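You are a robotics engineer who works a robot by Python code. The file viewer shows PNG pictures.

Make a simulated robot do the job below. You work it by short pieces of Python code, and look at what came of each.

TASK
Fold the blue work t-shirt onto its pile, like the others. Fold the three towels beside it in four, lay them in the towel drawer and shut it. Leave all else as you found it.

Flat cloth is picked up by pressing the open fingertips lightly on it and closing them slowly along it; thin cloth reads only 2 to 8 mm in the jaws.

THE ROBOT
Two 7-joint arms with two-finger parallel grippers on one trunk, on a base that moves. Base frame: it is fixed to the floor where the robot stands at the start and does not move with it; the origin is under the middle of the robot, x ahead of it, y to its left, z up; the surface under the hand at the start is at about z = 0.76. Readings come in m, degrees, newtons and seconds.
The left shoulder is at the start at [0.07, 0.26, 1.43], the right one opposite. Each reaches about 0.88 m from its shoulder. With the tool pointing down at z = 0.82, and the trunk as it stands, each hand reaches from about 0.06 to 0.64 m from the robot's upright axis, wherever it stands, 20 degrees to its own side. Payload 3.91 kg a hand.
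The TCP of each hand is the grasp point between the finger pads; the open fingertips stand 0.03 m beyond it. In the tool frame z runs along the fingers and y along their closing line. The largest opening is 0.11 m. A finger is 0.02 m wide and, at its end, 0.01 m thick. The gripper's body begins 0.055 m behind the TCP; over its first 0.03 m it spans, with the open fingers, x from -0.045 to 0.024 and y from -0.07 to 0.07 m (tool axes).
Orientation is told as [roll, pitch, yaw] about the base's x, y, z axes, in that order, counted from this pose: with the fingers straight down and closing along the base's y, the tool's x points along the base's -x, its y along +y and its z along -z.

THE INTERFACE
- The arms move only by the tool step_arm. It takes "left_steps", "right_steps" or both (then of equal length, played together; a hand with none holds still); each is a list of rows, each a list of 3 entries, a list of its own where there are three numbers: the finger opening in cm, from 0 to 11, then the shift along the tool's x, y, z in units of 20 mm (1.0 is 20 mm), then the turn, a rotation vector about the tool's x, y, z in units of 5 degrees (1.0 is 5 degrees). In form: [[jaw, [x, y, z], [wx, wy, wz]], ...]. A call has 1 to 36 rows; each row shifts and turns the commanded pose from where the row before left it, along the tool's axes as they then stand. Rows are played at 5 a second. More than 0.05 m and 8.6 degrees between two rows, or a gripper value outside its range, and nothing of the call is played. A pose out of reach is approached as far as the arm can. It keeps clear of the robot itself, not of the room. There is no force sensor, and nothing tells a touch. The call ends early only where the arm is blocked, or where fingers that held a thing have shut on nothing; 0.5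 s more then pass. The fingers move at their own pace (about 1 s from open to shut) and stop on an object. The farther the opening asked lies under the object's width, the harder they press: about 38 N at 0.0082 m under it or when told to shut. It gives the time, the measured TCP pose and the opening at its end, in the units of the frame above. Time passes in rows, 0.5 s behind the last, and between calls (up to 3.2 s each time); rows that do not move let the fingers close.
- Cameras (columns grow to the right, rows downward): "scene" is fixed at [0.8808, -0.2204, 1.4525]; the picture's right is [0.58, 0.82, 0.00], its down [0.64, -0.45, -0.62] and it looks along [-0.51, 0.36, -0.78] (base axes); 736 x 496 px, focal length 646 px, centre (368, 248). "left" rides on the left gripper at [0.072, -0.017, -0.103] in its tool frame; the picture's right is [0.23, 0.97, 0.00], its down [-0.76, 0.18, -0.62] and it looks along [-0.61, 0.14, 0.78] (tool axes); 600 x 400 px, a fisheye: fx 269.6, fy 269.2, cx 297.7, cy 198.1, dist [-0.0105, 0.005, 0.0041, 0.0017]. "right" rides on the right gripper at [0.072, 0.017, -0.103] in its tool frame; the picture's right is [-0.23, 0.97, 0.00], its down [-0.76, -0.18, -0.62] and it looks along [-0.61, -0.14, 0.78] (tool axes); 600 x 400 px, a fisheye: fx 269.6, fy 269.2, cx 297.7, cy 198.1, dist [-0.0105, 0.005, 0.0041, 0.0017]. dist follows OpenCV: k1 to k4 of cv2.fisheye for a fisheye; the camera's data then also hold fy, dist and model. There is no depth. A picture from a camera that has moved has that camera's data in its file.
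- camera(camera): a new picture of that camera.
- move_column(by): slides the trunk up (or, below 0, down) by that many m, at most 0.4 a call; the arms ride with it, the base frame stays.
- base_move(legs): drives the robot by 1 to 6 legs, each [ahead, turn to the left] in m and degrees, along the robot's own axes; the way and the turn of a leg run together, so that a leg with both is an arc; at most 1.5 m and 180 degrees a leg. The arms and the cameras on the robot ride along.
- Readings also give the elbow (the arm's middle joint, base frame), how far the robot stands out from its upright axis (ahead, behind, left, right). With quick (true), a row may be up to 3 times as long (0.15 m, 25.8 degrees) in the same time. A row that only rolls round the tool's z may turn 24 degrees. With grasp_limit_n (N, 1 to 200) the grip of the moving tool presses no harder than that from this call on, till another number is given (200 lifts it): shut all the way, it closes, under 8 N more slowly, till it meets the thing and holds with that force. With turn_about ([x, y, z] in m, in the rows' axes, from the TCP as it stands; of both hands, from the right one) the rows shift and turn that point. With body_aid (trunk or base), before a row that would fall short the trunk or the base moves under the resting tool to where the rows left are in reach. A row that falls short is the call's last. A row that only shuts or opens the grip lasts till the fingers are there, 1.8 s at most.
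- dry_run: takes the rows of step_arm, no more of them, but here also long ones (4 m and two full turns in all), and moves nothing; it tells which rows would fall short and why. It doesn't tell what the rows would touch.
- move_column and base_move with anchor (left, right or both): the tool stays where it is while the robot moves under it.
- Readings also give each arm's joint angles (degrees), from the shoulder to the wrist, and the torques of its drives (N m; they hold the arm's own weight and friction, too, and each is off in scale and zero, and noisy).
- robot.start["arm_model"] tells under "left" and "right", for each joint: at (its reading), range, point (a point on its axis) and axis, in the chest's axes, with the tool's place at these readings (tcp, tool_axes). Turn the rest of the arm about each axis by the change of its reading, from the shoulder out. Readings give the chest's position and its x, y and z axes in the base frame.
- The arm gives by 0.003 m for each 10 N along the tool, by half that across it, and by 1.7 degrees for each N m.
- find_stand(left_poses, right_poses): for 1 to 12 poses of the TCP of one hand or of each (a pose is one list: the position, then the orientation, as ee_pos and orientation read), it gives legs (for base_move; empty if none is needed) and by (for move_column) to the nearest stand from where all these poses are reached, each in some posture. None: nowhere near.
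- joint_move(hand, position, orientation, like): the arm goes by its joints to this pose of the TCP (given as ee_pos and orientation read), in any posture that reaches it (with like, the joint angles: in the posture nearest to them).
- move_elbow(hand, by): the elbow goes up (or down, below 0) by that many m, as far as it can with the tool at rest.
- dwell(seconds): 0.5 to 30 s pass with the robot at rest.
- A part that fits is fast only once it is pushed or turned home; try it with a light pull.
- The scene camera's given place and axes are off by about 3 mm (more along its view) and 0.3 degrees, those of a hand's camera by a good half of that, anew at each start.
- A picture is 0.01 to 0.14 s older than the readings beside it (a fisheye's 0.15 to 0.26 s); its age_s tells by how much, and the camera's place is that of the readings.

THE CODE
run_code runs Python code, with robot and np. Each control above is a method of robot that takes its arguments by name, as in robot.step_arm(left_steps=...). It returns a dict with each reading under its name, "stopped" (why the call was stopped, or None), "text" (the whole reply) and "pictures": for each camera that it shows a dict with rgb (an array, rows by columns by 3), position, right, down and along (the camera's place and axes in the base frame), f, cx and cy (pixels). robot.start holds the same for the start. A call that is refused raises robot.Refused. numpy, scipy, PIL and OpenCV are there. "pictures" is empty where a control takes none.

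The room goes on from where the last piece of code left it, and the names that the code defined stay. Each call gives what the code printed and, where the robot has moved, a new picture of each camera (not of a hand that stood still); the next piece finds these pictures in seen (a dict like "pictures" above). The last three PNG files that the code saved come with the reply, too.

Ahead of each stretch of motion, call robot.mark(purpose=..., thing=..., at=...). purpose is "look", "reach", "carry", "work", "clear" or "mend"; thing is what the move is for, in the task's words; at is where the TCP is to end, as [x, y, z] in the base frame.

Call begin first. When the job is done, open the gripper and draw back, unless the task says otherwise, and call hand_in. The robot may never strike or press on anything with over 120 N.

Request:
begin()

```text
The code runs in /workdir/runs/start0.
time: 0.0
left_ee_pos: [0.4486, 0.2468, 0.9024]
left_orientation: [0.0, 0.0, 0.0]
left_gripper_width: 0.1098
left_joint angles: [6.0, 0.9, -4.8, 96.4, 6.6, -102.3, -1.9]
left_joint torques: [11.17, 0.61, -0.96, 8.74, 0.01, -0.01, -0.07]
left_elbow: [0.14, 0.264, 1.057]
right_ee_pos: [0.5204, -0.09, 0.9783]
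right_orientation: [0.0, -0.1, -0.1]
right_gripper_width: 0.1098
right_joint angles: [22.3, -7.4, -21.1, 85.9, 4.4, -109.3, 18.1]
right_joint torques: [15.51, -5.43, 2.88, 6.4, -0.13, 0.04, -0.3]
right_elbow: [0.239, -0.201, 1.095]
trunk travel left (down, up): [-0.94, 0.0]
robot x, y, heading: [-0.0002, 0.0022, -0.2]
stands out: [0.57, 0.28, 0.32, 0.32]
chest position: [0.0002, 0.0001, 1.4299]
chest axes: [[1.0, 0.0, -0.0001], [0.0, 1.0, -0.0001], [0.0001, 0.0001, 1.0]]
at 0 s; pictures: scene, right, left
```

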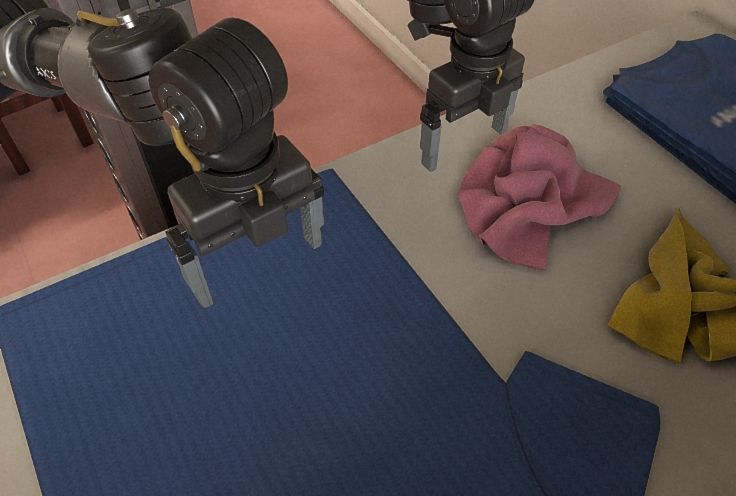

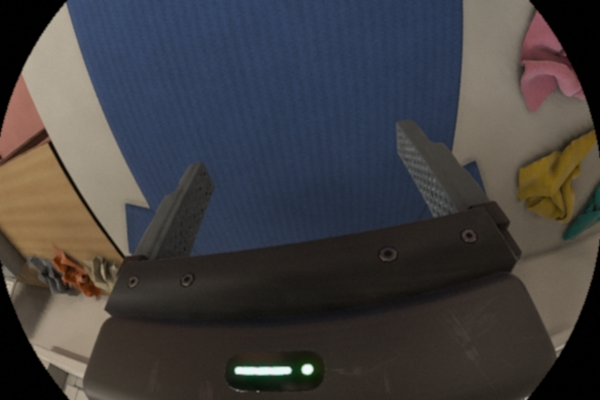

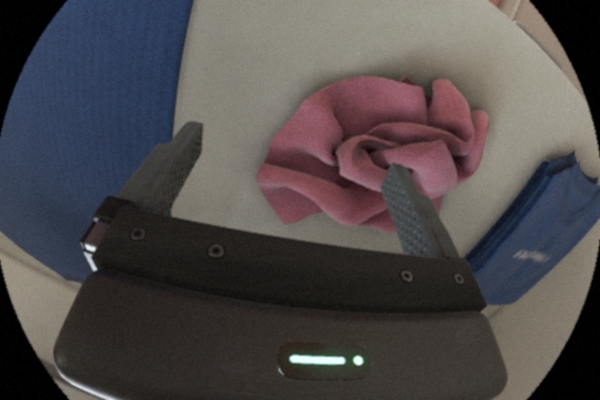

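```python
import json
from PIL import Image
s=robot.start
for k,v in s.items():
    if k not in('pictures','text'): print(k, v)
for c,p in s['pictures'].items():
    print(c,{k:(v if k!='rgb' else v.shape) for k,v in p.items()})
    Image.fromarray(p['rgb']).resize((p['rgb'].shape[1]*2,p['rgb'].shape[0]*2),Image.LANCZOS).save(f'start_{c}.png')
print([m for m in dir(robot) if not m.startswith('_')])
```

```text
stopped None
time 0.0
left_ee_pos [0.4486, 0.2468, 0.9024]
left_orientation [0.0, 0.0, 0.0]
left_gripper_width 0.1098
left_joint angles [6.0, 0.9, -4.8, 96.4, 6.6, -102.3, -1.9]
left_joint torques [11.17, 0.61, -0.96, 8.74, 0.01, -0.01, -0.07]
left_elbow [0.14, 0.264, 1.057]
right_ee_pos [0.5204, -0.09, 0.9783]
right_orientation [0.0, -0.1, -0.1]
right_gripper_width 0.1098
right_joint angles [22.3, -7.4, -21.1, 85.9, 4.4, -109.3, 18.1]
right_joint torques [15.51, -5.43, 2.88, 6.4, -0.13, 0.04, -0.3]
right_elbow [0.239, -0.201, 1.095]
trunk travel left (down, up) [-0.94, 0.0]
robot x, y, heading [-0.0002, 0.0022, -0.2]
stands out [0.57, 0.28, 0.32, 0.32]
chest position [0.0002, 0.0001, 1.4299]
chest axes [[1.0, 0.0, -0.0001], [0.0, 1.0, -0.0001], [0.0001, 0.0001, 1.0]]
arm_model {'left': {'at': [5.99, 0.92, -4.75, 96.38, 6.6, -102.35, -1.85], 'range': [[-66.0, 170.0], [-23.0, 147.0], [-147.0, 147.0], [2.0, 144.0], [-84.0, 84.0], [-115.0, 115.0], [-172.0, 172.0]], 'point': [[0.0698, 0.1877, 0.0001], [0.0698, 0.2601, 0.0001], [0.0817, 0.2619, -0.1128], [0.1401, 0.2636, -0.373], [0.3726, 0.2443, -0.3539], [0.4483, 0.2467, -0.3373], [0.4483, 0.2467, -0.3923]], 'axis': [[0.0, -1.0, -0.0001], [0.9945, 0.0, 0.1045], [-0.1045, -0.0161, 0.9944], [-0.0807, -0.9964, -0.0246], [-0.2139, -0.0068, 0.9768], [0.0318, -0.9995, 0.0], [-0.0002, 0.0, 1.0]], 'slides': [False, False, False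, False, False, False, False], 'tcp': [0.4484, 0.2467, -0.5273], 'tool_axes': [[-1.0, 0.0005, -0.0002], [0.0005, 1.0, 0.0], [0.0002, 0.0, -1.0]]}, 'right': {'at': [22.32, -7.36, -21.1, 85.94, 4.42, -109.32, 18.14], 'range': [[-66.0, 170.0], [-23.0, 147.0], [-147.0, 147.0], [2.0, 144.0], [-84.0, 84.0], [-115.0, 115.0], [-172.0, 172.0]], 'point': [[0.0698, -0.1879, 0.0001], [0.0698, -0.2602, 0.0001], [0.1126, -0.2457, -0.1041], [0.2386, -0.2007, -0.3348], [0.4503, -0.1128, -0.2872], [0.5198, -0.0901, -0.2614], [0.5199, -0.0901, -0.3164]], 'axis': [[0.0, -1.0, -0.0001], [-0.925, 0.0, -0.3799], [0.3768, 0.1281, -0.9174], [0.3784, -0.9253, 0.0263], [0.316, 0.1025, -0.9432], [0.3103, -0.9506, 0.0007], [0.0016, -0.0002, -1.0]], 'slides': [False, False, False, False, False, False, False], 'tcp': [0.5201, -0.0901, -0.4514], 'tool_axes': [[-1.0, 0.0011, -0.0016], [0.0011, 1.0, -0.0002], [0.0016, -0.0002, -1.0]]}}
scene {'position': array([ 0.8808, -0.2204,  1.4525]), 'right': array([0.5771, 0.8167, 0.    ]), 'down': array([ 0.6406, -0.4526, -0.6204]), 'along': array([-0.5066,  0.358 , -0.7843]), 'f': 645.7, 'cx': 368.0, 'cy': 248.0, 'age_s': 0.052, 'rgb': (496, 736, 3)}
right {'position': array([ 0.4473, -0.0726,  1.0807]), 'right': array([2.277e-01, 9.737e-01, 4.000e-04]), 'down': array([ 0.7607, -0.1782,  0.6243]), 'along': array([ 0.6079, -0.1418, -0.7812]), 'f': 269.6, 'cx': 297.7, 'cy': 198.1, 'fy': 269.2, 'dist': array([-0.0105,  0.005 ,  0.0041,  0.0017]), 'model': 'fisheye', 'age_s': 0.171, 'rgb': (400, 600, 3)}
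left {'position': array([0.3773, 0.2302, 1.0058]), 'right': array([-2.272e-01,  9.739e-01,  3.000e-04]), 'down': array([0.7616, 0.1775, 0.6233]), 'along': array([ 0.607 ,  0.1418, -0.7819]), 'f': 269.6, 'cx': 297.7, 'cy': 198.1, 'fy': 269.2, 'dist': array([-0.0105,  0.005 ,  0.0041,  0.0017]), 'model': 'fisheye', 'age_s': 0.21, 'rgb': (400, 600, 3)}
['Refused', 'start']
at 0 s; pictures: start_scene.png, start_right.png, start_left.png
```

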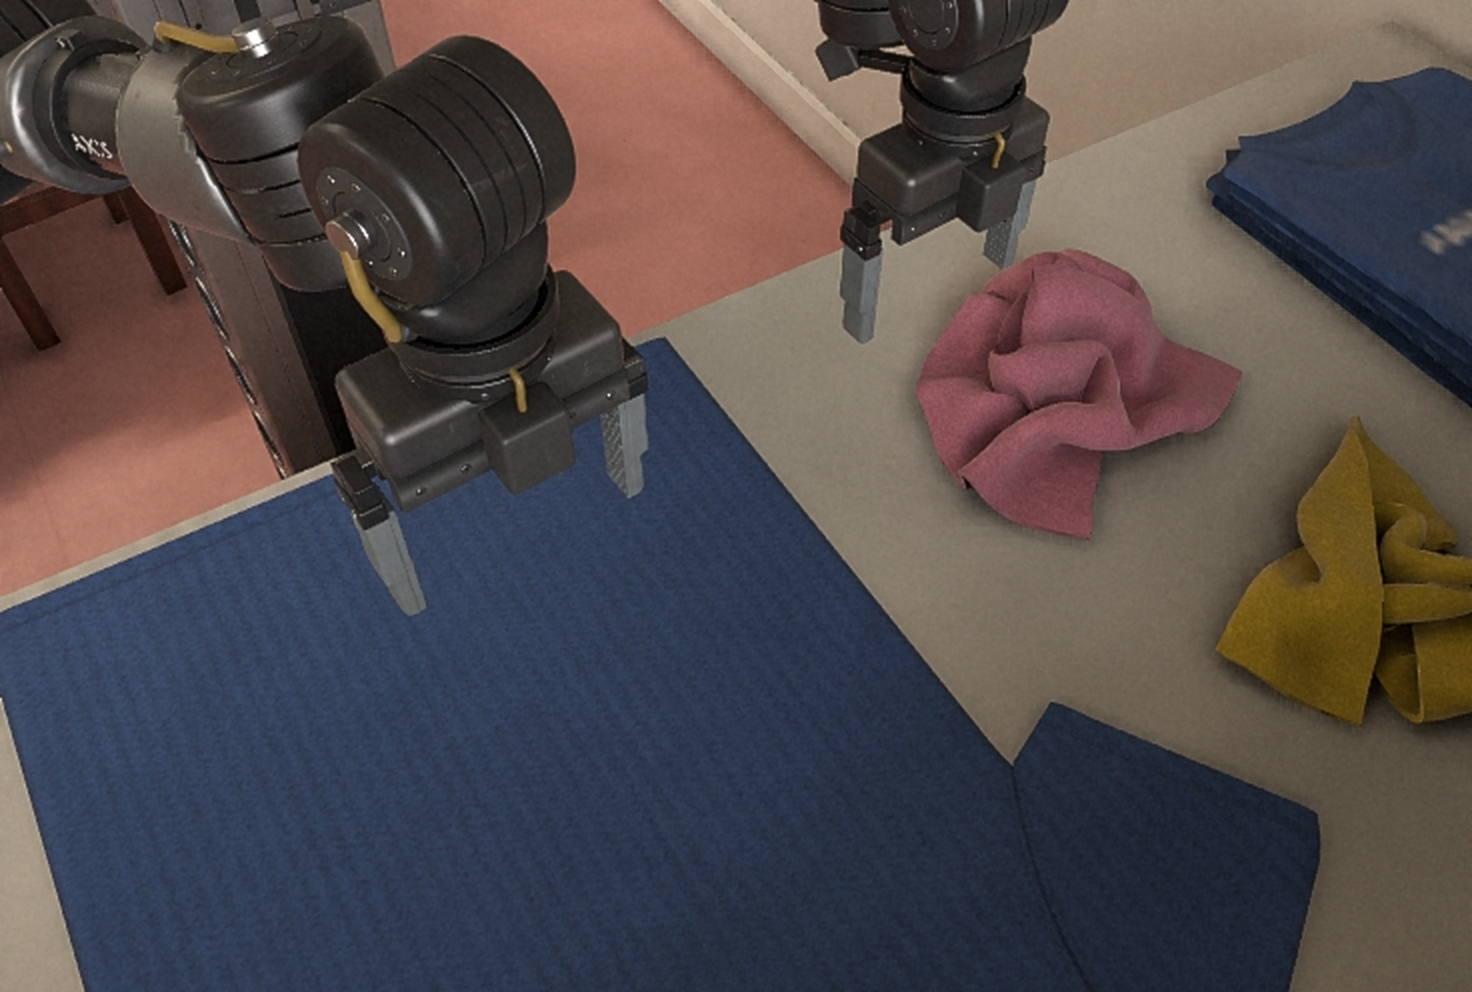

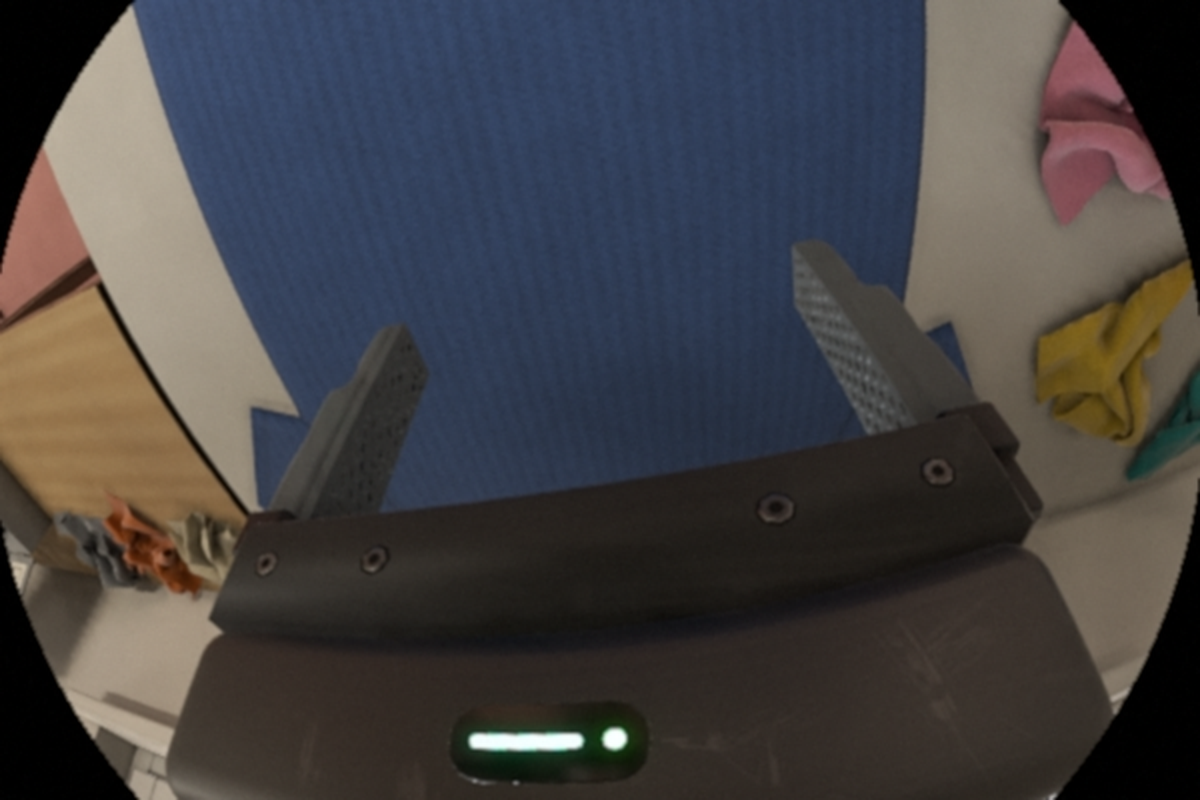

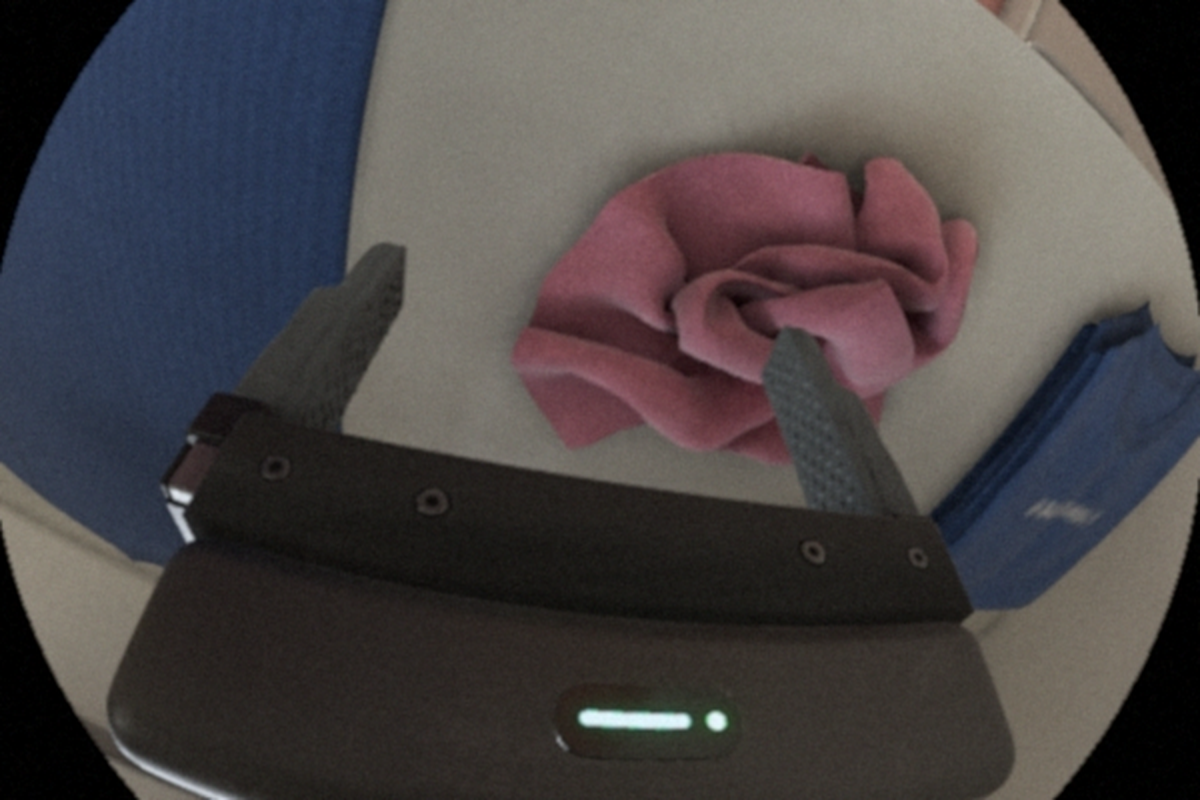

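```python
import cv2
from scipy.spatial.transform import Rotation as Rot
from PIL import ImageDraw
def proj(p,P):
    P=np.asarray(P,float)
    d=P-np.asarray(p['position'])
    x=d@np.asarray(p['right']);y=d@np.asarray(p['down']);z=d@np.asarray(p['along'])
    if p.get('model')=='fisheye':
        r=np.hypot(x,y)+1e-12
        th=np.arctan2(r,z);k=p['dist']
        td=th*(1+k[0]*th**2+k[1]*th**4+k[2]*th**6+k[3]*th**8)
        u=p['cx']+p['f']*td*x/r; v=p['cy']+p['fy']*td*y/r
        ok=th<1.35
    else:
        zz=np.where(z>1e-3,z,1e-3)
        u=p['cx']+p['f']*x/zz; v=p['cy']+p['f']*y/zz; ok=z>1e-3
    return u,v,ok
def ray(p,u,v):
    if p.get('model')=='fisheye':
        a=(u-p['cx'])/p['f'];b=(v-p['cy'])/p['fy'];td=np.hypot(a,b)+1e-12;k=p['dist'];th=td
        for i in range(20):
            th=th-(th*(1+k[0]*th**2+k[1]*th**4+k[2]*th**6+k[3]*th**8)-td)/(1+3*k[0]*th**2+5*k[1]*th**4+7*k[2]*th**6+9*k[3]*th**8)
        d=np.array([np.sin(th)*a/td,np.sin(th)*b/td,np.cos(th)])
    else:
        d=np.array([(u-p['cx'])/p['f'],(v-p['cy'])/p['f'],1.]);d/=np.linalg.norm(d)
    return d[0]*np.asarray(p['right'])+d[1]*np.asarray(p['down'])+d[2]*np.asarray(p['along'])
def hit(p,u,v,z=0.76):
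    d=ray(p,u,v);o=np.asarray(p['position']);return o+d*(z-o[2])/d[2]
def tri(obs):
    A=np.zeros((3,3));b=np.zeros(3)
    for p,u,v in obs:
        d=ray(p,u,v);M=np.eye(3)-np.outer(d,d);A+=M;b+=M@np.asarray(p['position'])
    X=np.linalg.solve(A,b)
    res=[float(np.linalg.norm(np.cross(X-np.asarray(p['position']),ray(p,u,v)))) for p,u,v in obs]
    return X,res
def top(p,xr=(0.1,1.3),yr=(-0.9,1.0),z=0.76,res=0.0015,grid=0.1,name=None,gain=1.0):
    xs=np.arange(xr[1],xr[0],-res);ys=np.arange(yr[1],yr[0],-res)
    X,Y=np.meshgrid(xs,ys,indexing='ij')
    u,v,ok=proj(p,np.stack([X,Y,np.full_like(X,z)],-1))
    u=np.where(ok,u,-10);v=np.where(ok,v,-10)
    im=cv2.remap(p['rgb'],u.astype('f4'),v.astype('f4'),cv2.INTER_CUBIC)
    im=np.clip(im.astype(float)*gain,0,255).astype('u1')
    I=Image.fromarray(im).convert('RGBA')
    if grid:
        O=Image.new('RGBA',I.size,(0,0,0,0));D=ImageDraw.Draw(O)
        for x in np.arange(np.ceil(xr[0]/grid-1e-6)*grid,xr[1],grid):
            r=(xr[1]-x)/res;D.line([(0,r),(I.size[0],r)],fill=(255,255,255,60));D.text((2,r-11),f'x{x:.2f}',fill=(255,255,0,255))
        for y in np.arange(np.ceil(yr[0]/grid-1e-6)*grid,yr[1],grid):
            c=(yr[1]-y)/res;D.line([(c,0),(c,I.size[1])],fill=(255,255,255,60));D.text((c+2,2),f'y{y:.2f}',fill=(255,255,0,255))
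        I=Image.alpha_composite(I,O)
    I=I.convert('RGB')
    if name:I.save(name)
    return I
S0=robot.start['pictures']
for c in S0: top(S0[c],name=f'top_{c}.png',gain=1.3)
```

```text
at 0 s; pictures: top_scene.png, top_right.png, top_left.png
```

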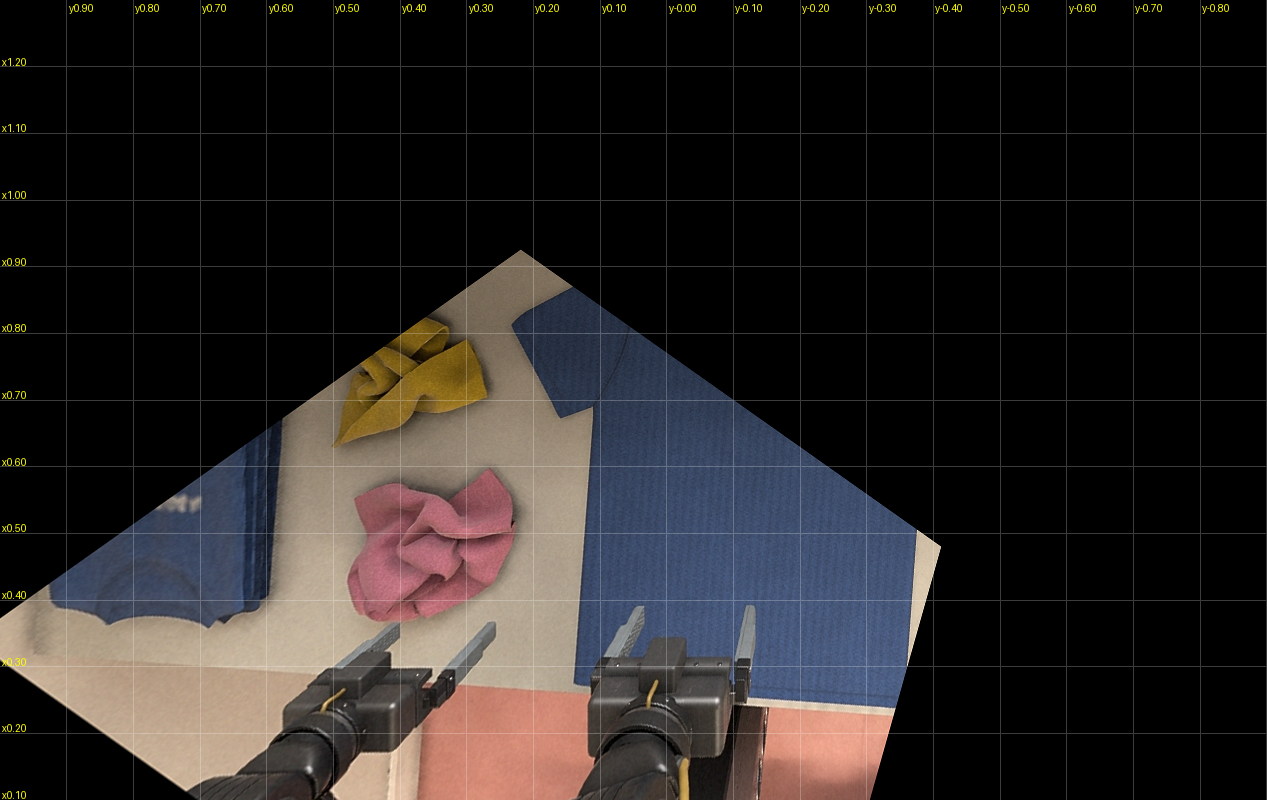

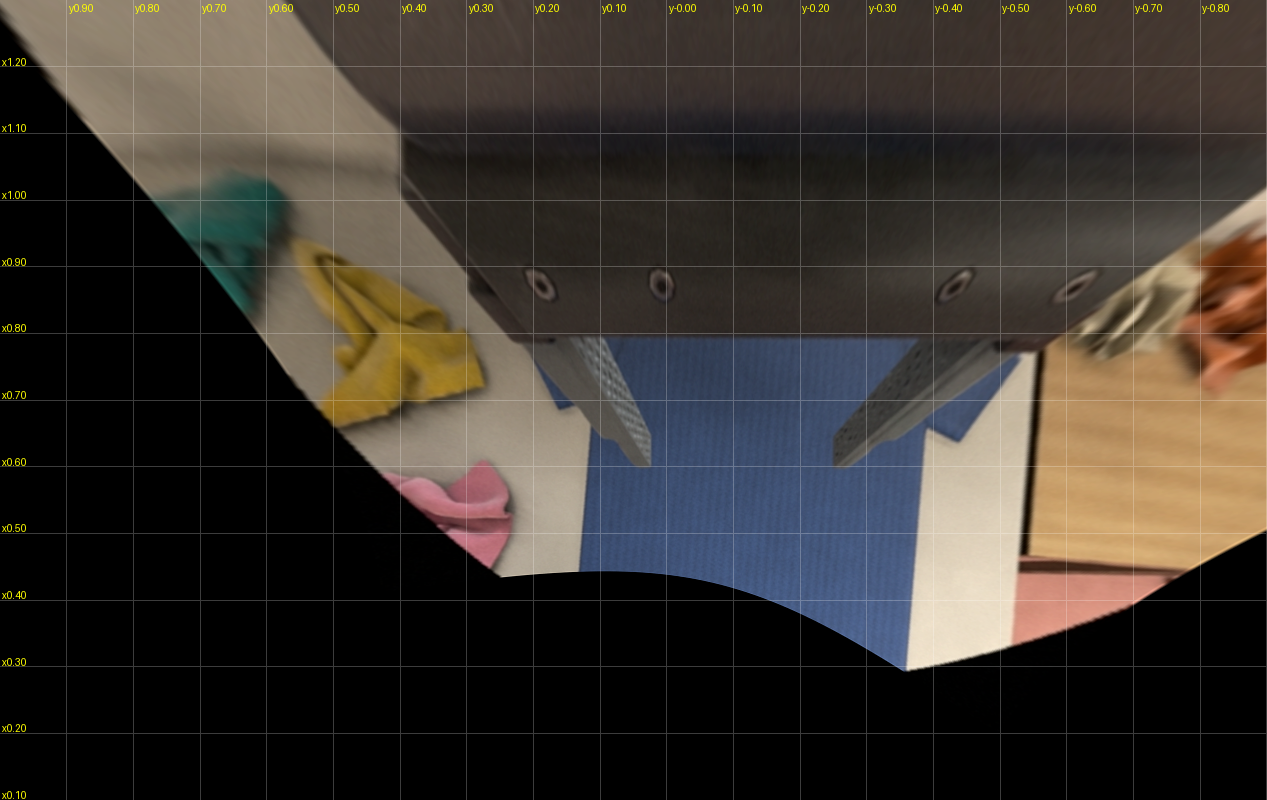

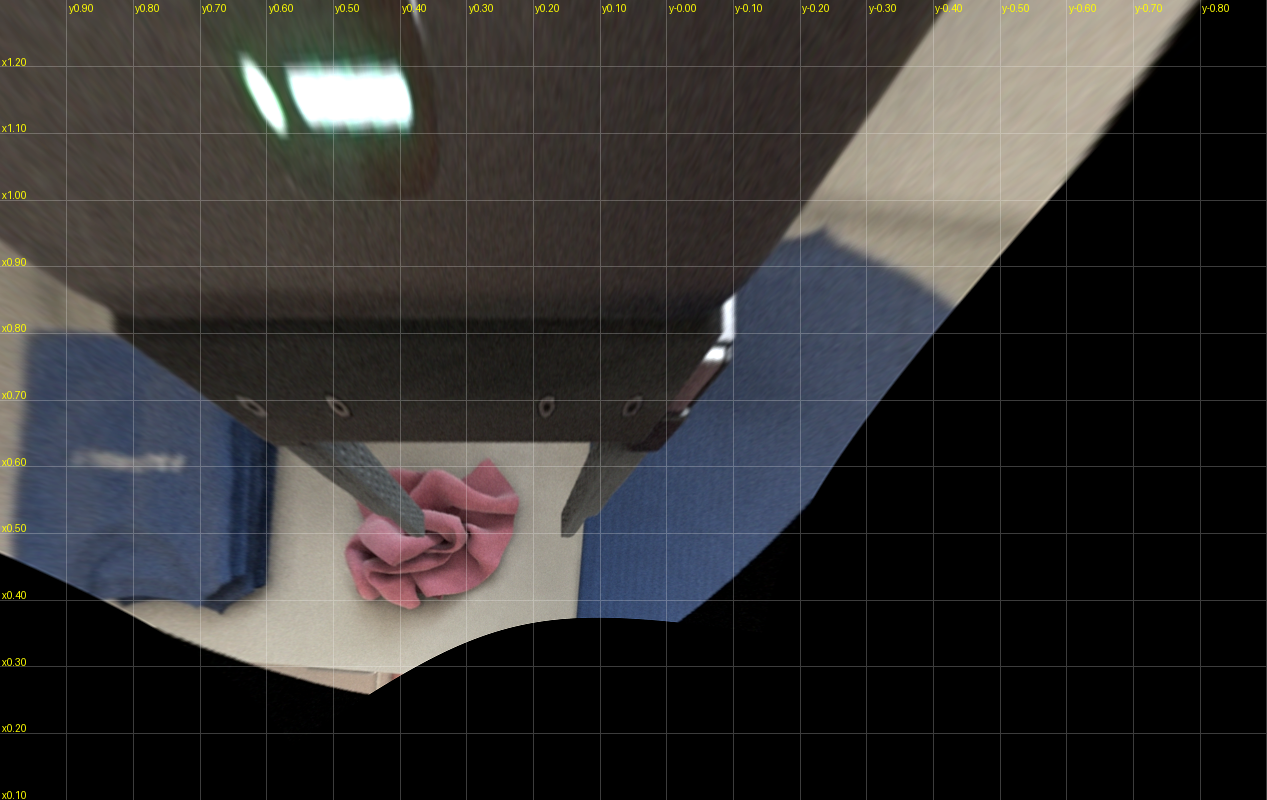

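```python
import time
R0=np.diag([-1.,1,-1])
def RM(o): return Rot.from_euler('xyz',o,degrees=True).as_matrix()@R0
def RPY(R): return Rot.from_matrix(R@R0.T).as_euler('xyz',degrees=True)
ST={'r':robot.start}
def cur(h):
    r=ST['r'];return np.array(r[h+'_ee_pos'],float),RM(r[h+'_orientation']),r[h+'_gripper_width']
JAW={'left':11.0,'right':11.0}
def rows_from(poses,p,R):
    rows=[]
    for (q,Q,j) in poses:
        d=R.T@(np.asarray(q)-p)/0.02
        w=Rot.from_matrix(R.T@Q).as_rotvec(degrees=True)/5
        rows.append([float(j),[float(a) for a in d],[float(a) for a in w]])
        p=np.asarray(q,float);R=Q
    return rows
def line(p,R,j,q,Q,j2,n,ease=True):
    out=[];rv=Rot.from_matrix(R.T@Q).as_rotvec()
    for i in range(1,n+1):
        t=i/n
        if ease: t=0.5*t+0.5*(0.5-0.5*np.cos(np.pi*t))
        out.append((p+(np.asarray(q)-p)*t,R@Rot.from_rotvec(rv*t).as_matrix(),j2))
    return out
def nrows(p,R,q,Q,v=0.035,w=6.0):
    return int(max(1,np.ceil(np.linalg.norm(np.asarray(q)-p)/v),np.ceil(np.degrees(np.linalg.norm(Rot.from_matrix(R.T@Q).as_rotvec()))/w)))
def dry(left=None,right=None):
    kw={}
    for h,t in(('left',left),('right',right)):
        if t is not None:
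            p,R,_=cur(h)
            kw[h+'_steps']=rows_from([(np.array(a,float),RM(o),JAW[h]) for a,o in t],p,R)
    r=robot.dry_run(**kw);print(r['text']);return r
sc=S0['scene']
print('baseboard',hit(sc,330,0,0.0),hit(sc,424,95,0.0))
print('table edge',hit(sc,0,298),hit(sc,420,125),hit(sc,620,38))
r=dry(left=[([0.42,0.48,1.12],[0,-10,0])],right=[([0.45,-0.15,1.15],[0,-15,0])])
print({k:v for k,v in r.items() if k!='text'})
```

```text
baseboard [-1.21170246  1.06651379  0.        ] [-0.50570945  1.00140311  0.        ]
table edge [ 0.22693995 -0.33896224  0.76      ] [0.27559173 0.30978452 0.76      ] [0.29863592 0.75908064 0.76      ]
left hand would fall short: row 1 (row 1: the arm would meet the robot's body; short by 0.297 m and 10.0 degrees; another posture of the arm reaches the last pose; with body_aid the robot looks for a place from which the rows are in reach)
right hand would fall short: row 1 (row 1: the arm would meet the robot's body; short by 0.157 m and 12.0 degrees; another posture of the arm reaches the last pose; with body_aid the robot looks for a place from which the rows are in reach)
{'stopped': None, 'left hand would fall short': "row 1 (row 1: the arm would meet the robot's body; short by 0.297 m and 10.0 degrees; another posture of the arm reaches the last pose; with body_aid the robot looks for a place from which the rows are in reach)", 'right hand would fall short': "row 1 (row 1: the arm would meet the robot's body; short by 0.157 m and 12.0 degrees; another posture of the arm reaches the last pose; with body_aid the robot looks for a place from which the rows are in reach)", 'pictures': {}}
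at 0 s; pictures: scene
```

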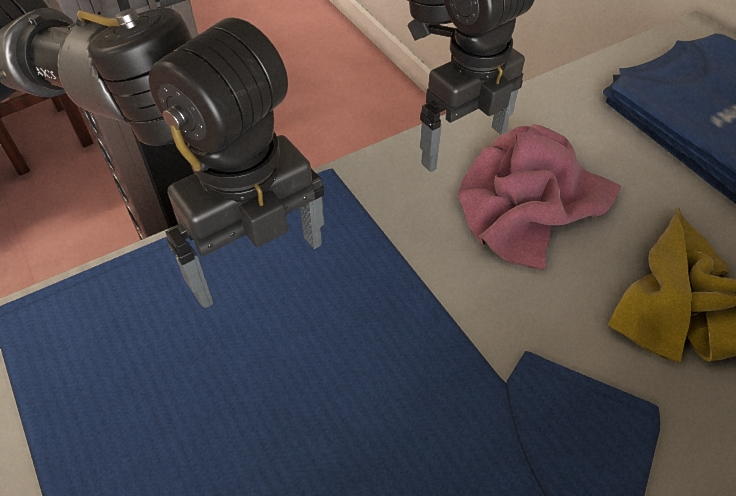

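```python
AM=robot.start['arm_model']
def fk(h,q,chest=None):
    m=AM[h];R=np.eye(3);t=np.zeros(3);pts=[];axs=[]
    for i in range(7):
        a=np.array(m['axis'][i]);a/=np.linalg.norm(a);p=np.array(m['point'][i])
        pts.append(R@p+t);axs.append(R@a)
        Ri=Rot.from_rotvec(a*np.radians(q[i]-m['at'][i])).as_matrix()
        t=R@(p-Ri@p)+t;R=R@Ri
    P=R@np.array(m['tcp'])+t;Q=R@np.array(m['tool_axes']).T
    return P,Q,np.array(pts),np.array(axs)
def chest():
    r=ST['r'];return np.array(r['chest position']),np.array(r['chest axes']).T
def ik(h,P,Q,q0=None,ch=None,it=150):
    c,C=ch if ch is not None else chest()
    P=C.T@(np.asarray(P)-c);Q=C.T@Q
    q=np.array(q0 if q0 is not None else ST['r'][h+'_joint angles'],float);rg=np.array(AM[h]['range'])
    for k in range(it):
        p,R,pts,axs=fk(h,q)
        e=np.r_[P-p,0.3*Rot.from_matrix(Q@R.T).as_rotvec()]
        if np.linalg.norm(e)<1e-4:break
        J=np.r_[np.cross(axs,p-pts).T,0.3*axs.T]
        for _ in range(3):
            dq=J.T@np.linalg.solve(J@J.T+4e-4*np.eye(6),e)
            bad=((q<=rg[:,0]+1.01)&(dq<0))|((q>=rg[:,1]-1.01)&(dq>0))
            if not bad.any():break
            J[:,bad]=0
        dq=np.degrees(dq);dq*=min(1,12/np.abs(dq).max())
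        q=np.clip(q+dq,rg[:,0]+1,rg[:,1]-1)
    p,R,pts,axs=fk(h,q)
    return q.round(1),round(float(np.linalg.norm(P-p)),4),round(float(np.degrees(np.linalg.norm(Rot.from_matrix(Q@R.T).as_rotvec()))),1),(C@pts[3]+c).round(3)
for L,Rr in [(([0.45,0.48,1.10],[0,-25,0]),([0.48,-0.18,1.12],[0,-28,0])),(([0.50,0.48,1.15],[0,-25,10]),([0.52,-0.2,1.15],[0,-25,0])),(([0.52,0.5,1.10],[0,-15,10]),([0.55,-0.2,1.12],[0,-15,0]))]:
    print(ik('left',L[0],RM(L[1])),ik('right',Rr[0],RM(Rr[1])))
    dry(left=[L],right=[Rr])
```

```text
(array([  22.2,   -3.1,   47. ,  119.4,   -0. , -114. ,  -47. ]), 0.0063, 1.2, array([0.233, 0.263, 1.087])) (array([  14.8,    6.1,  -21.1,  128.5,    1.9, -114. ,   20.1]), 0.0002, 0.0, array([ 0.194, -0.289,  1.072]))
left hand would fall short: row 1 (row 1: the arm would meet the robot's body; short by 0.272 m and 22.0 degrees; another posture of the arm reaches the last pose; with body_aid the robot looks for a place from which the rows are in reach)
right hand would fall short: row 1 (row 1: the arm would meet the robot's body; short by 0.06 m and 10.0 degrees; another posture of the arm reaches the last pose; with body_aid the robot looks for a place from which the rows are in reach)
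(array([  25.1,    4.5,   34.4,  115.5,   -0. , -114. ,  -25.3]), 0.0111, 2.0, array([0.253, 0.307, 1.1  ])) (array([ 1.98e+01,  1.10e+00, -1.17e+01,  1.22e+02,  1.00e-01, -1.14e+02,
        1.17e+01]), 0.0141, 2.7, array([ 0.227, -0.261,  1.084]))
left hand would fall short: row 1 (row 1: the arm would meet the robot's body; short by 0.307 m and 24.0 degrees; another posture of the arm reaches the last pose; with body_aid the robot looks for a place from which the rows are in reach)
right hand would fall short: row 1 (row 1: the arm would meet the robot's body; short by 0.154 m and 19.0 degrees; the last pose is in reach with the trunk moved by -0.3 m; with body_aid the robot looks for a place from which the rows are in reach)
(array([  26.4,    9.7,   30.9,  101.2,   -0. , -114. ,  -22.4]), 0.0049, 0.8, array([0.259, 0.34 , 1.11 ])) (array([  24.3,   -1.4,   -8.8,  108. ,    0. , -114. ,    8.9]), 0.0197, 3.4, array([ 0.254, -0.246,  1.098]))
left hand would fall short: row 1 (row 1: the arm would meet the robot's body; short by 0.292 m and 16.0 degrees; another posture of the arm reaches the last pose; with body_aid the robot looks for a place from which the rows are in reach)
right hand would fall short: row 1 (row 1: the arm would meet the robot's body; short by 0.146 m and 12.0 degrees; another posture of the arm reaches the last pose; with body_aid the robot looks for a place from which the rows are in reach)
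at 0 s; pictures: scene
```

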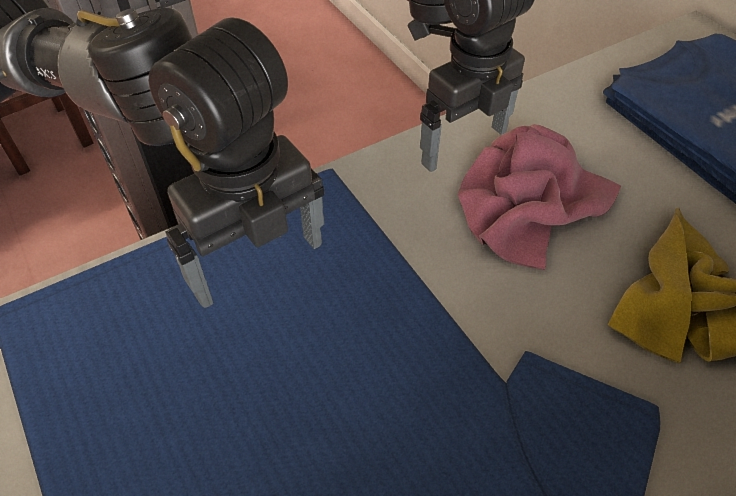

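```python
np.set_printoptions(suppress=True,precision=4,linewidth=160)
for L,Rr in [([([0.48,0.3,0.94],[0,-20,3]),([0.55,0.48,1.08],[0,-30,10])],[([0.53,-0.1,1.0],[0,-15,0]),([0.58,-0.2,1.08],[0,-27,0])]),
             ([([0.48,0.3,0.94],[0,-25,3]),([0.55,0.48,1.15],[0,-42,10])],[([0.53,-0.1,1.0],[0,-20,0]),([0.58,-0.2,1.15],[0,-40,0])]),
             ([([0.48,0.3,0.94],[0,-15,3]),([0.55,0.48,1.03],[0,-20,10])],[([0.53,-0.1,1.0],[0,-10,0]),([0.58,-0.2,1.04],[0,-18,0])])]:
    print(ik('left',L[-1][0],RM(L[-1][1])),ik('right',Rr[-1][0],RM(Rr[-1][1])))
    dry(left=L,right=Rr)
```

```text
(array([ 23.4,   2.7,  31.6, 104.2,   9.5, -97.8, -31.9]), 0.0, 0.0, array([0.244, 0.294, 1.094])) (array([  21.3,    1.8,  -12.8,  106.5,    2.9, -100.6,   10. ]), 0.0, 0.0, array([ 0.236, -0.265,  1.088]))
every row is in reach
(array([ 26.9,  -1. ,  35.2, 114.2,  14.8, -98.1, -41.3]), 0.0, 0.0, array([0.264, 0.271, 1.104])) (array([ 22.3,   6. , -16.7, 117.3,   3. , -98.7,  14.7]), 0.0, 0.0, array([ 0.241, -0.291,  1.092]))
every row is in reach
(array([ 22.8,   6.2,  27.8,  94.4,   7.2, -98.5, -25.8]), 0.0, 0.0, array([0.241, 0.316, 1.095])) (array([  22.5,   -0.3,  -10.4,   97.9,    2.6, -102.4,    7.9]), 0.0001, 0.0, array([ 0.243, -0.253,  1.092]))
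every row is in reach
at 0 s; pictures: scene
```

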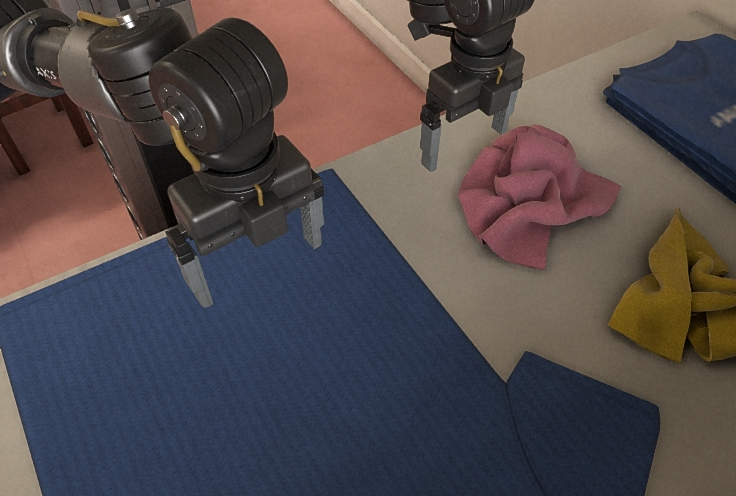

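```python
from scipy.interpolate import PchipInterpolator
from scipy.spatial.transform import Slerp
CMD={}
def asR(o):
    o=np.asarray(o,float);return o if o.shape==(3,3) else RM(o)
def start_pose(h):
    p,R,_=cur(h);return p,R
def path(h,wps,start=None):
    """wps: (pos, orient, jaw, nrows); smooth through the points"""
    p,R=start if start is not None else start_pose(h)
    T=[0];Ps=[p];Rs=[R];J=[]
    for w in wps:
        T.append(T[-1]+w[3]);Ps.append(np.array(w[0],float) if w[0] is not None else Ps[-1]);Rs.append(asR(w[1]) if w[1] is not None else Rs[-1]);J+= [w[2]]*w[3]
    T=np.array(T,float);ts=np.arange(1,T[-1]+1)
    Tp=np.r_[-1,T,T[-1]+1];Pp=np.array([Ps[0]]+Ps+[Ps[-1]])
    P=PchipInterpolator(T,np.array(Ps))(ts) if len(T)>2 else np.array(Ps[0])+np.outer(ts/T[-1],Ps[1]-Ps[0])
    Q=Slerp(T,Rot.from_matrix(Rs))(ts).as_matrix()
    return [(P[i],Q[i],J[i]) for i in range(len(ts))]
def mkrows(left=None,right=None):
    kw={};n=max(len(x) for x in(left,right) if x is not None)
    for h,t in(('left',left),('right',right)):
        if t is not None:
            t=list(t)+[t[-1]]*(n-len(t))
            p,R=start_pose(h);kw[h+'_steps']=rows_from(t,p,R)
    return kw,n
def stats(kw):
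    return {k:(len(v),round(max(np.linalg.norm(r[1]) for r in v)*0.02,4),round(max(np.linalg.norm(r[2]) for r in v)*5,1)) for k,v in kw.items()}
def show(r,hs=('left','right')):
    for h in hs: print(h,r[h+'_ee_pos'],r[h+'_orientation'],'w',r[h+'_gripper_width'],'q',r[h+'_joint angles'],'elb',r[h+'_elbow'])
    print('t',r['time'],'stopped',r['stopped'],'base',r.get('robot x, y, heading'),'chest',r.get('chest position'))
def check(left=None,right=None):
    kw,n=mkrows(left,right);print(stats(kw));r=robot.dry_run(**kw);print(r['text']);return 'every row is in reach' in r['text']
def go(left=None,right=None,verify=True,**opt):
    kw,n=mkrows(left,right)
    if verify:
        d=robot.dry_run(**kw)
        if 'every row is in reach' not in d['text']:
            raise RuntimeError(d['text'])
    r=robot.step_arm(**kw,**opt);ST['r']=r
    for h,t in(('left',left),('right',right)):
        if t is not None:
            JAW[h]=t[-1][2];e=np.array(r[h+'_ee_pos'])-t[-1][0]
            print(h,'err mm',(e*1000).round(1))
    show(r,[h for h,t in(('left',left),('right',right)) if t is not None])
    if r['stopped']: print(r['text'])
    return r
L=path('left',[([0.48,0.30,0.94],[0,-18,4],11,4),([0.55,0.48,1.06],[0,-26,12],11,7)])
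Rr=path('right',[([0.535,-0.11,1.0],[0,-15,-1],11,4),([0.58,-0.2,1.08],[0,-27,-4],11,7)])
if check(L,Rr):
    robot.mark(purpose='look',thing='blue work t-shirt, its pile and the towels',at=[0.55,0.48,1.06])
    r=go(L,Rr);print(r['text'])
```

```text
{'left_steps': (11, np.float64(0.0406), np.float64(4.6)), 'right_steps': (11, np.float64(0.0241), np.float64(3.7))}
every row is in reach
left err mm [-0.5  0.1  0.7]
right err mm [-0.1 -0.5  0.3]
left [0.5495, 0.4801, 1.0607] [-0.2, -26.0, 12.1] w 0.1098 q [22.6, 4.3, 30.1, 100.8, 5.3, -98.0, -24.2] elb [0.24, 0.304, 1.093]
right [0.5799, -0.2005, 1.0803] [0.2, -27.0, -4.1] w 0.1098 q [22.1, 3.9, -16.0, 106.3, 4.3, -101.1, 15.7] elb [0.24, -0.277, 1.091]
t 2.9 stopped None base [-0.0002, 0.0022, -0.2] chest [-0.0003, -0.0001, 1.4299]
time: 2.9
left_ee_pos: [0.5495, 0.4801, 1.0607]
left_orientation: [-0.2, -26.0, 12.1]
left_gripper_width: 0.1098
left_joint angles: [22.6, 4.3, 30.1, 100.8, 5.3, -98.0, -24.2]
left_joint torques: [14.83, 6.04, -2.95, 8.05, -0.18, 0.45, -0.04]
left_elbow: [0.24, 0.304, 1.093]
right_ee_pos: [0.5799, -0.2005, 1.0803]
right_orientation: [0.2, -27.0, -4.1]
right_gripper_width: 0.1098
right_joint angles: [22.1, 3.9, -16.0, 106.3, 4.3, -101.1, 15.7]
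right_joint torques: [16.02, -0.36, 3.41, 6.4, -0.07, 0.53, -0.27]
right_elbow: [0.24, -0.277, 1.091]
left joints allow a turn about the tool's z of: [200.0, -240.0]
right joints allow a turn about the tool's z of: [190.0, -30.0]
trunk travel left (down, up): [-0.94, 0.0]
robot x, y, heading: [-0.0002, 0.0022, -0.2]
stands out: [0.61, 0.28, 0.55, 0.34]
chest position: [-0.0003, -0.0001, 1.4299]
chest axes: [[1.0, 0.0, 0.0002], [0.0, 1.0, 0.0001], [-0.0002, -0.0001, 1.0]]
at 3 s; pictures: scene, right, left
```

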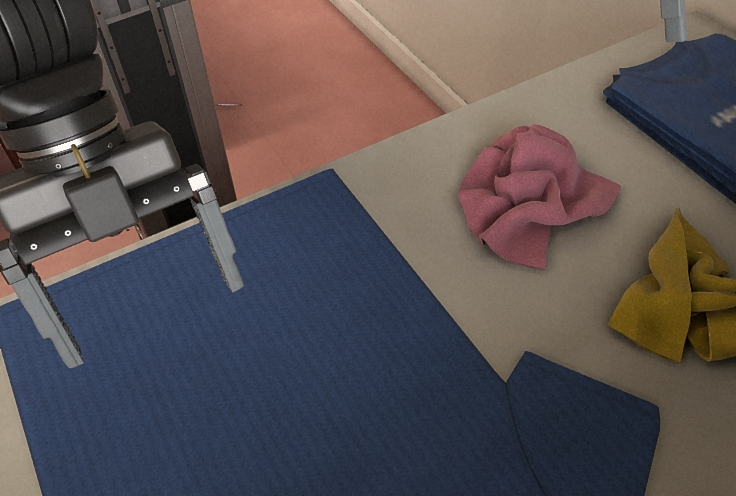

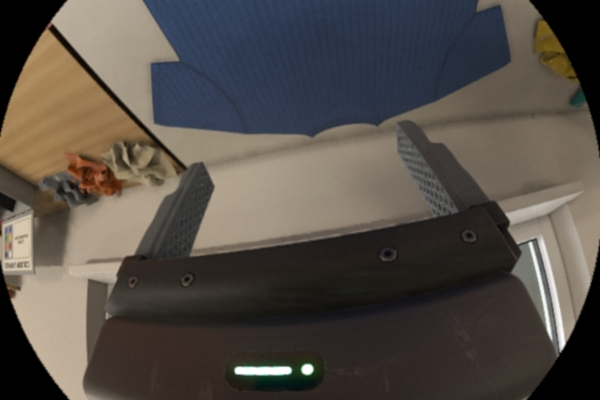

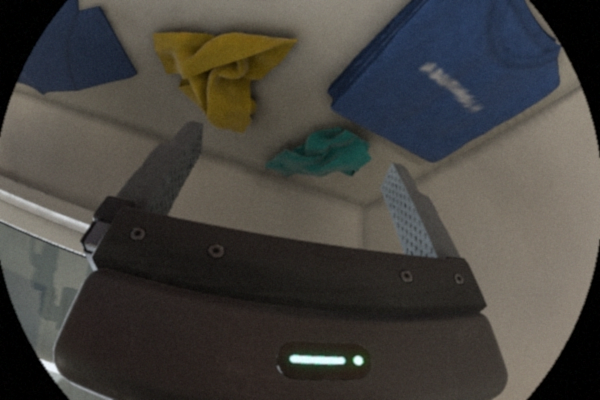

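```python
S1=dict(seen)
top(S1['right'],xr=(0.4,1.15),yr=(-1.0,0.5),res=0.001,name='a.png',gain=1.4)
top(S1['left'],xr=(0.3,1.15),yr=(-0.2,1.15),res=0.001,name='b.png',gain=1.8)
def big(p,name,s=2,box=None,flip=False,gain=1.0):
    im=np.clip(p['rgb'].astype(float)*gain,0,255).astype('u1');I=Image.fromarray(im)
    if box:I=I.crop(box)
    I=I.resize((int(I.size[0]*s),int(I.size[1]*s)),Image.BICUBIC)
    if flip:I=I.rotate(180)
    I.save(name)
big(S1['right'],'c.png',2.5,flip=True,gain=1.2)
```

```text
at 3 s; pictures: a.png, b.png, c.png
```

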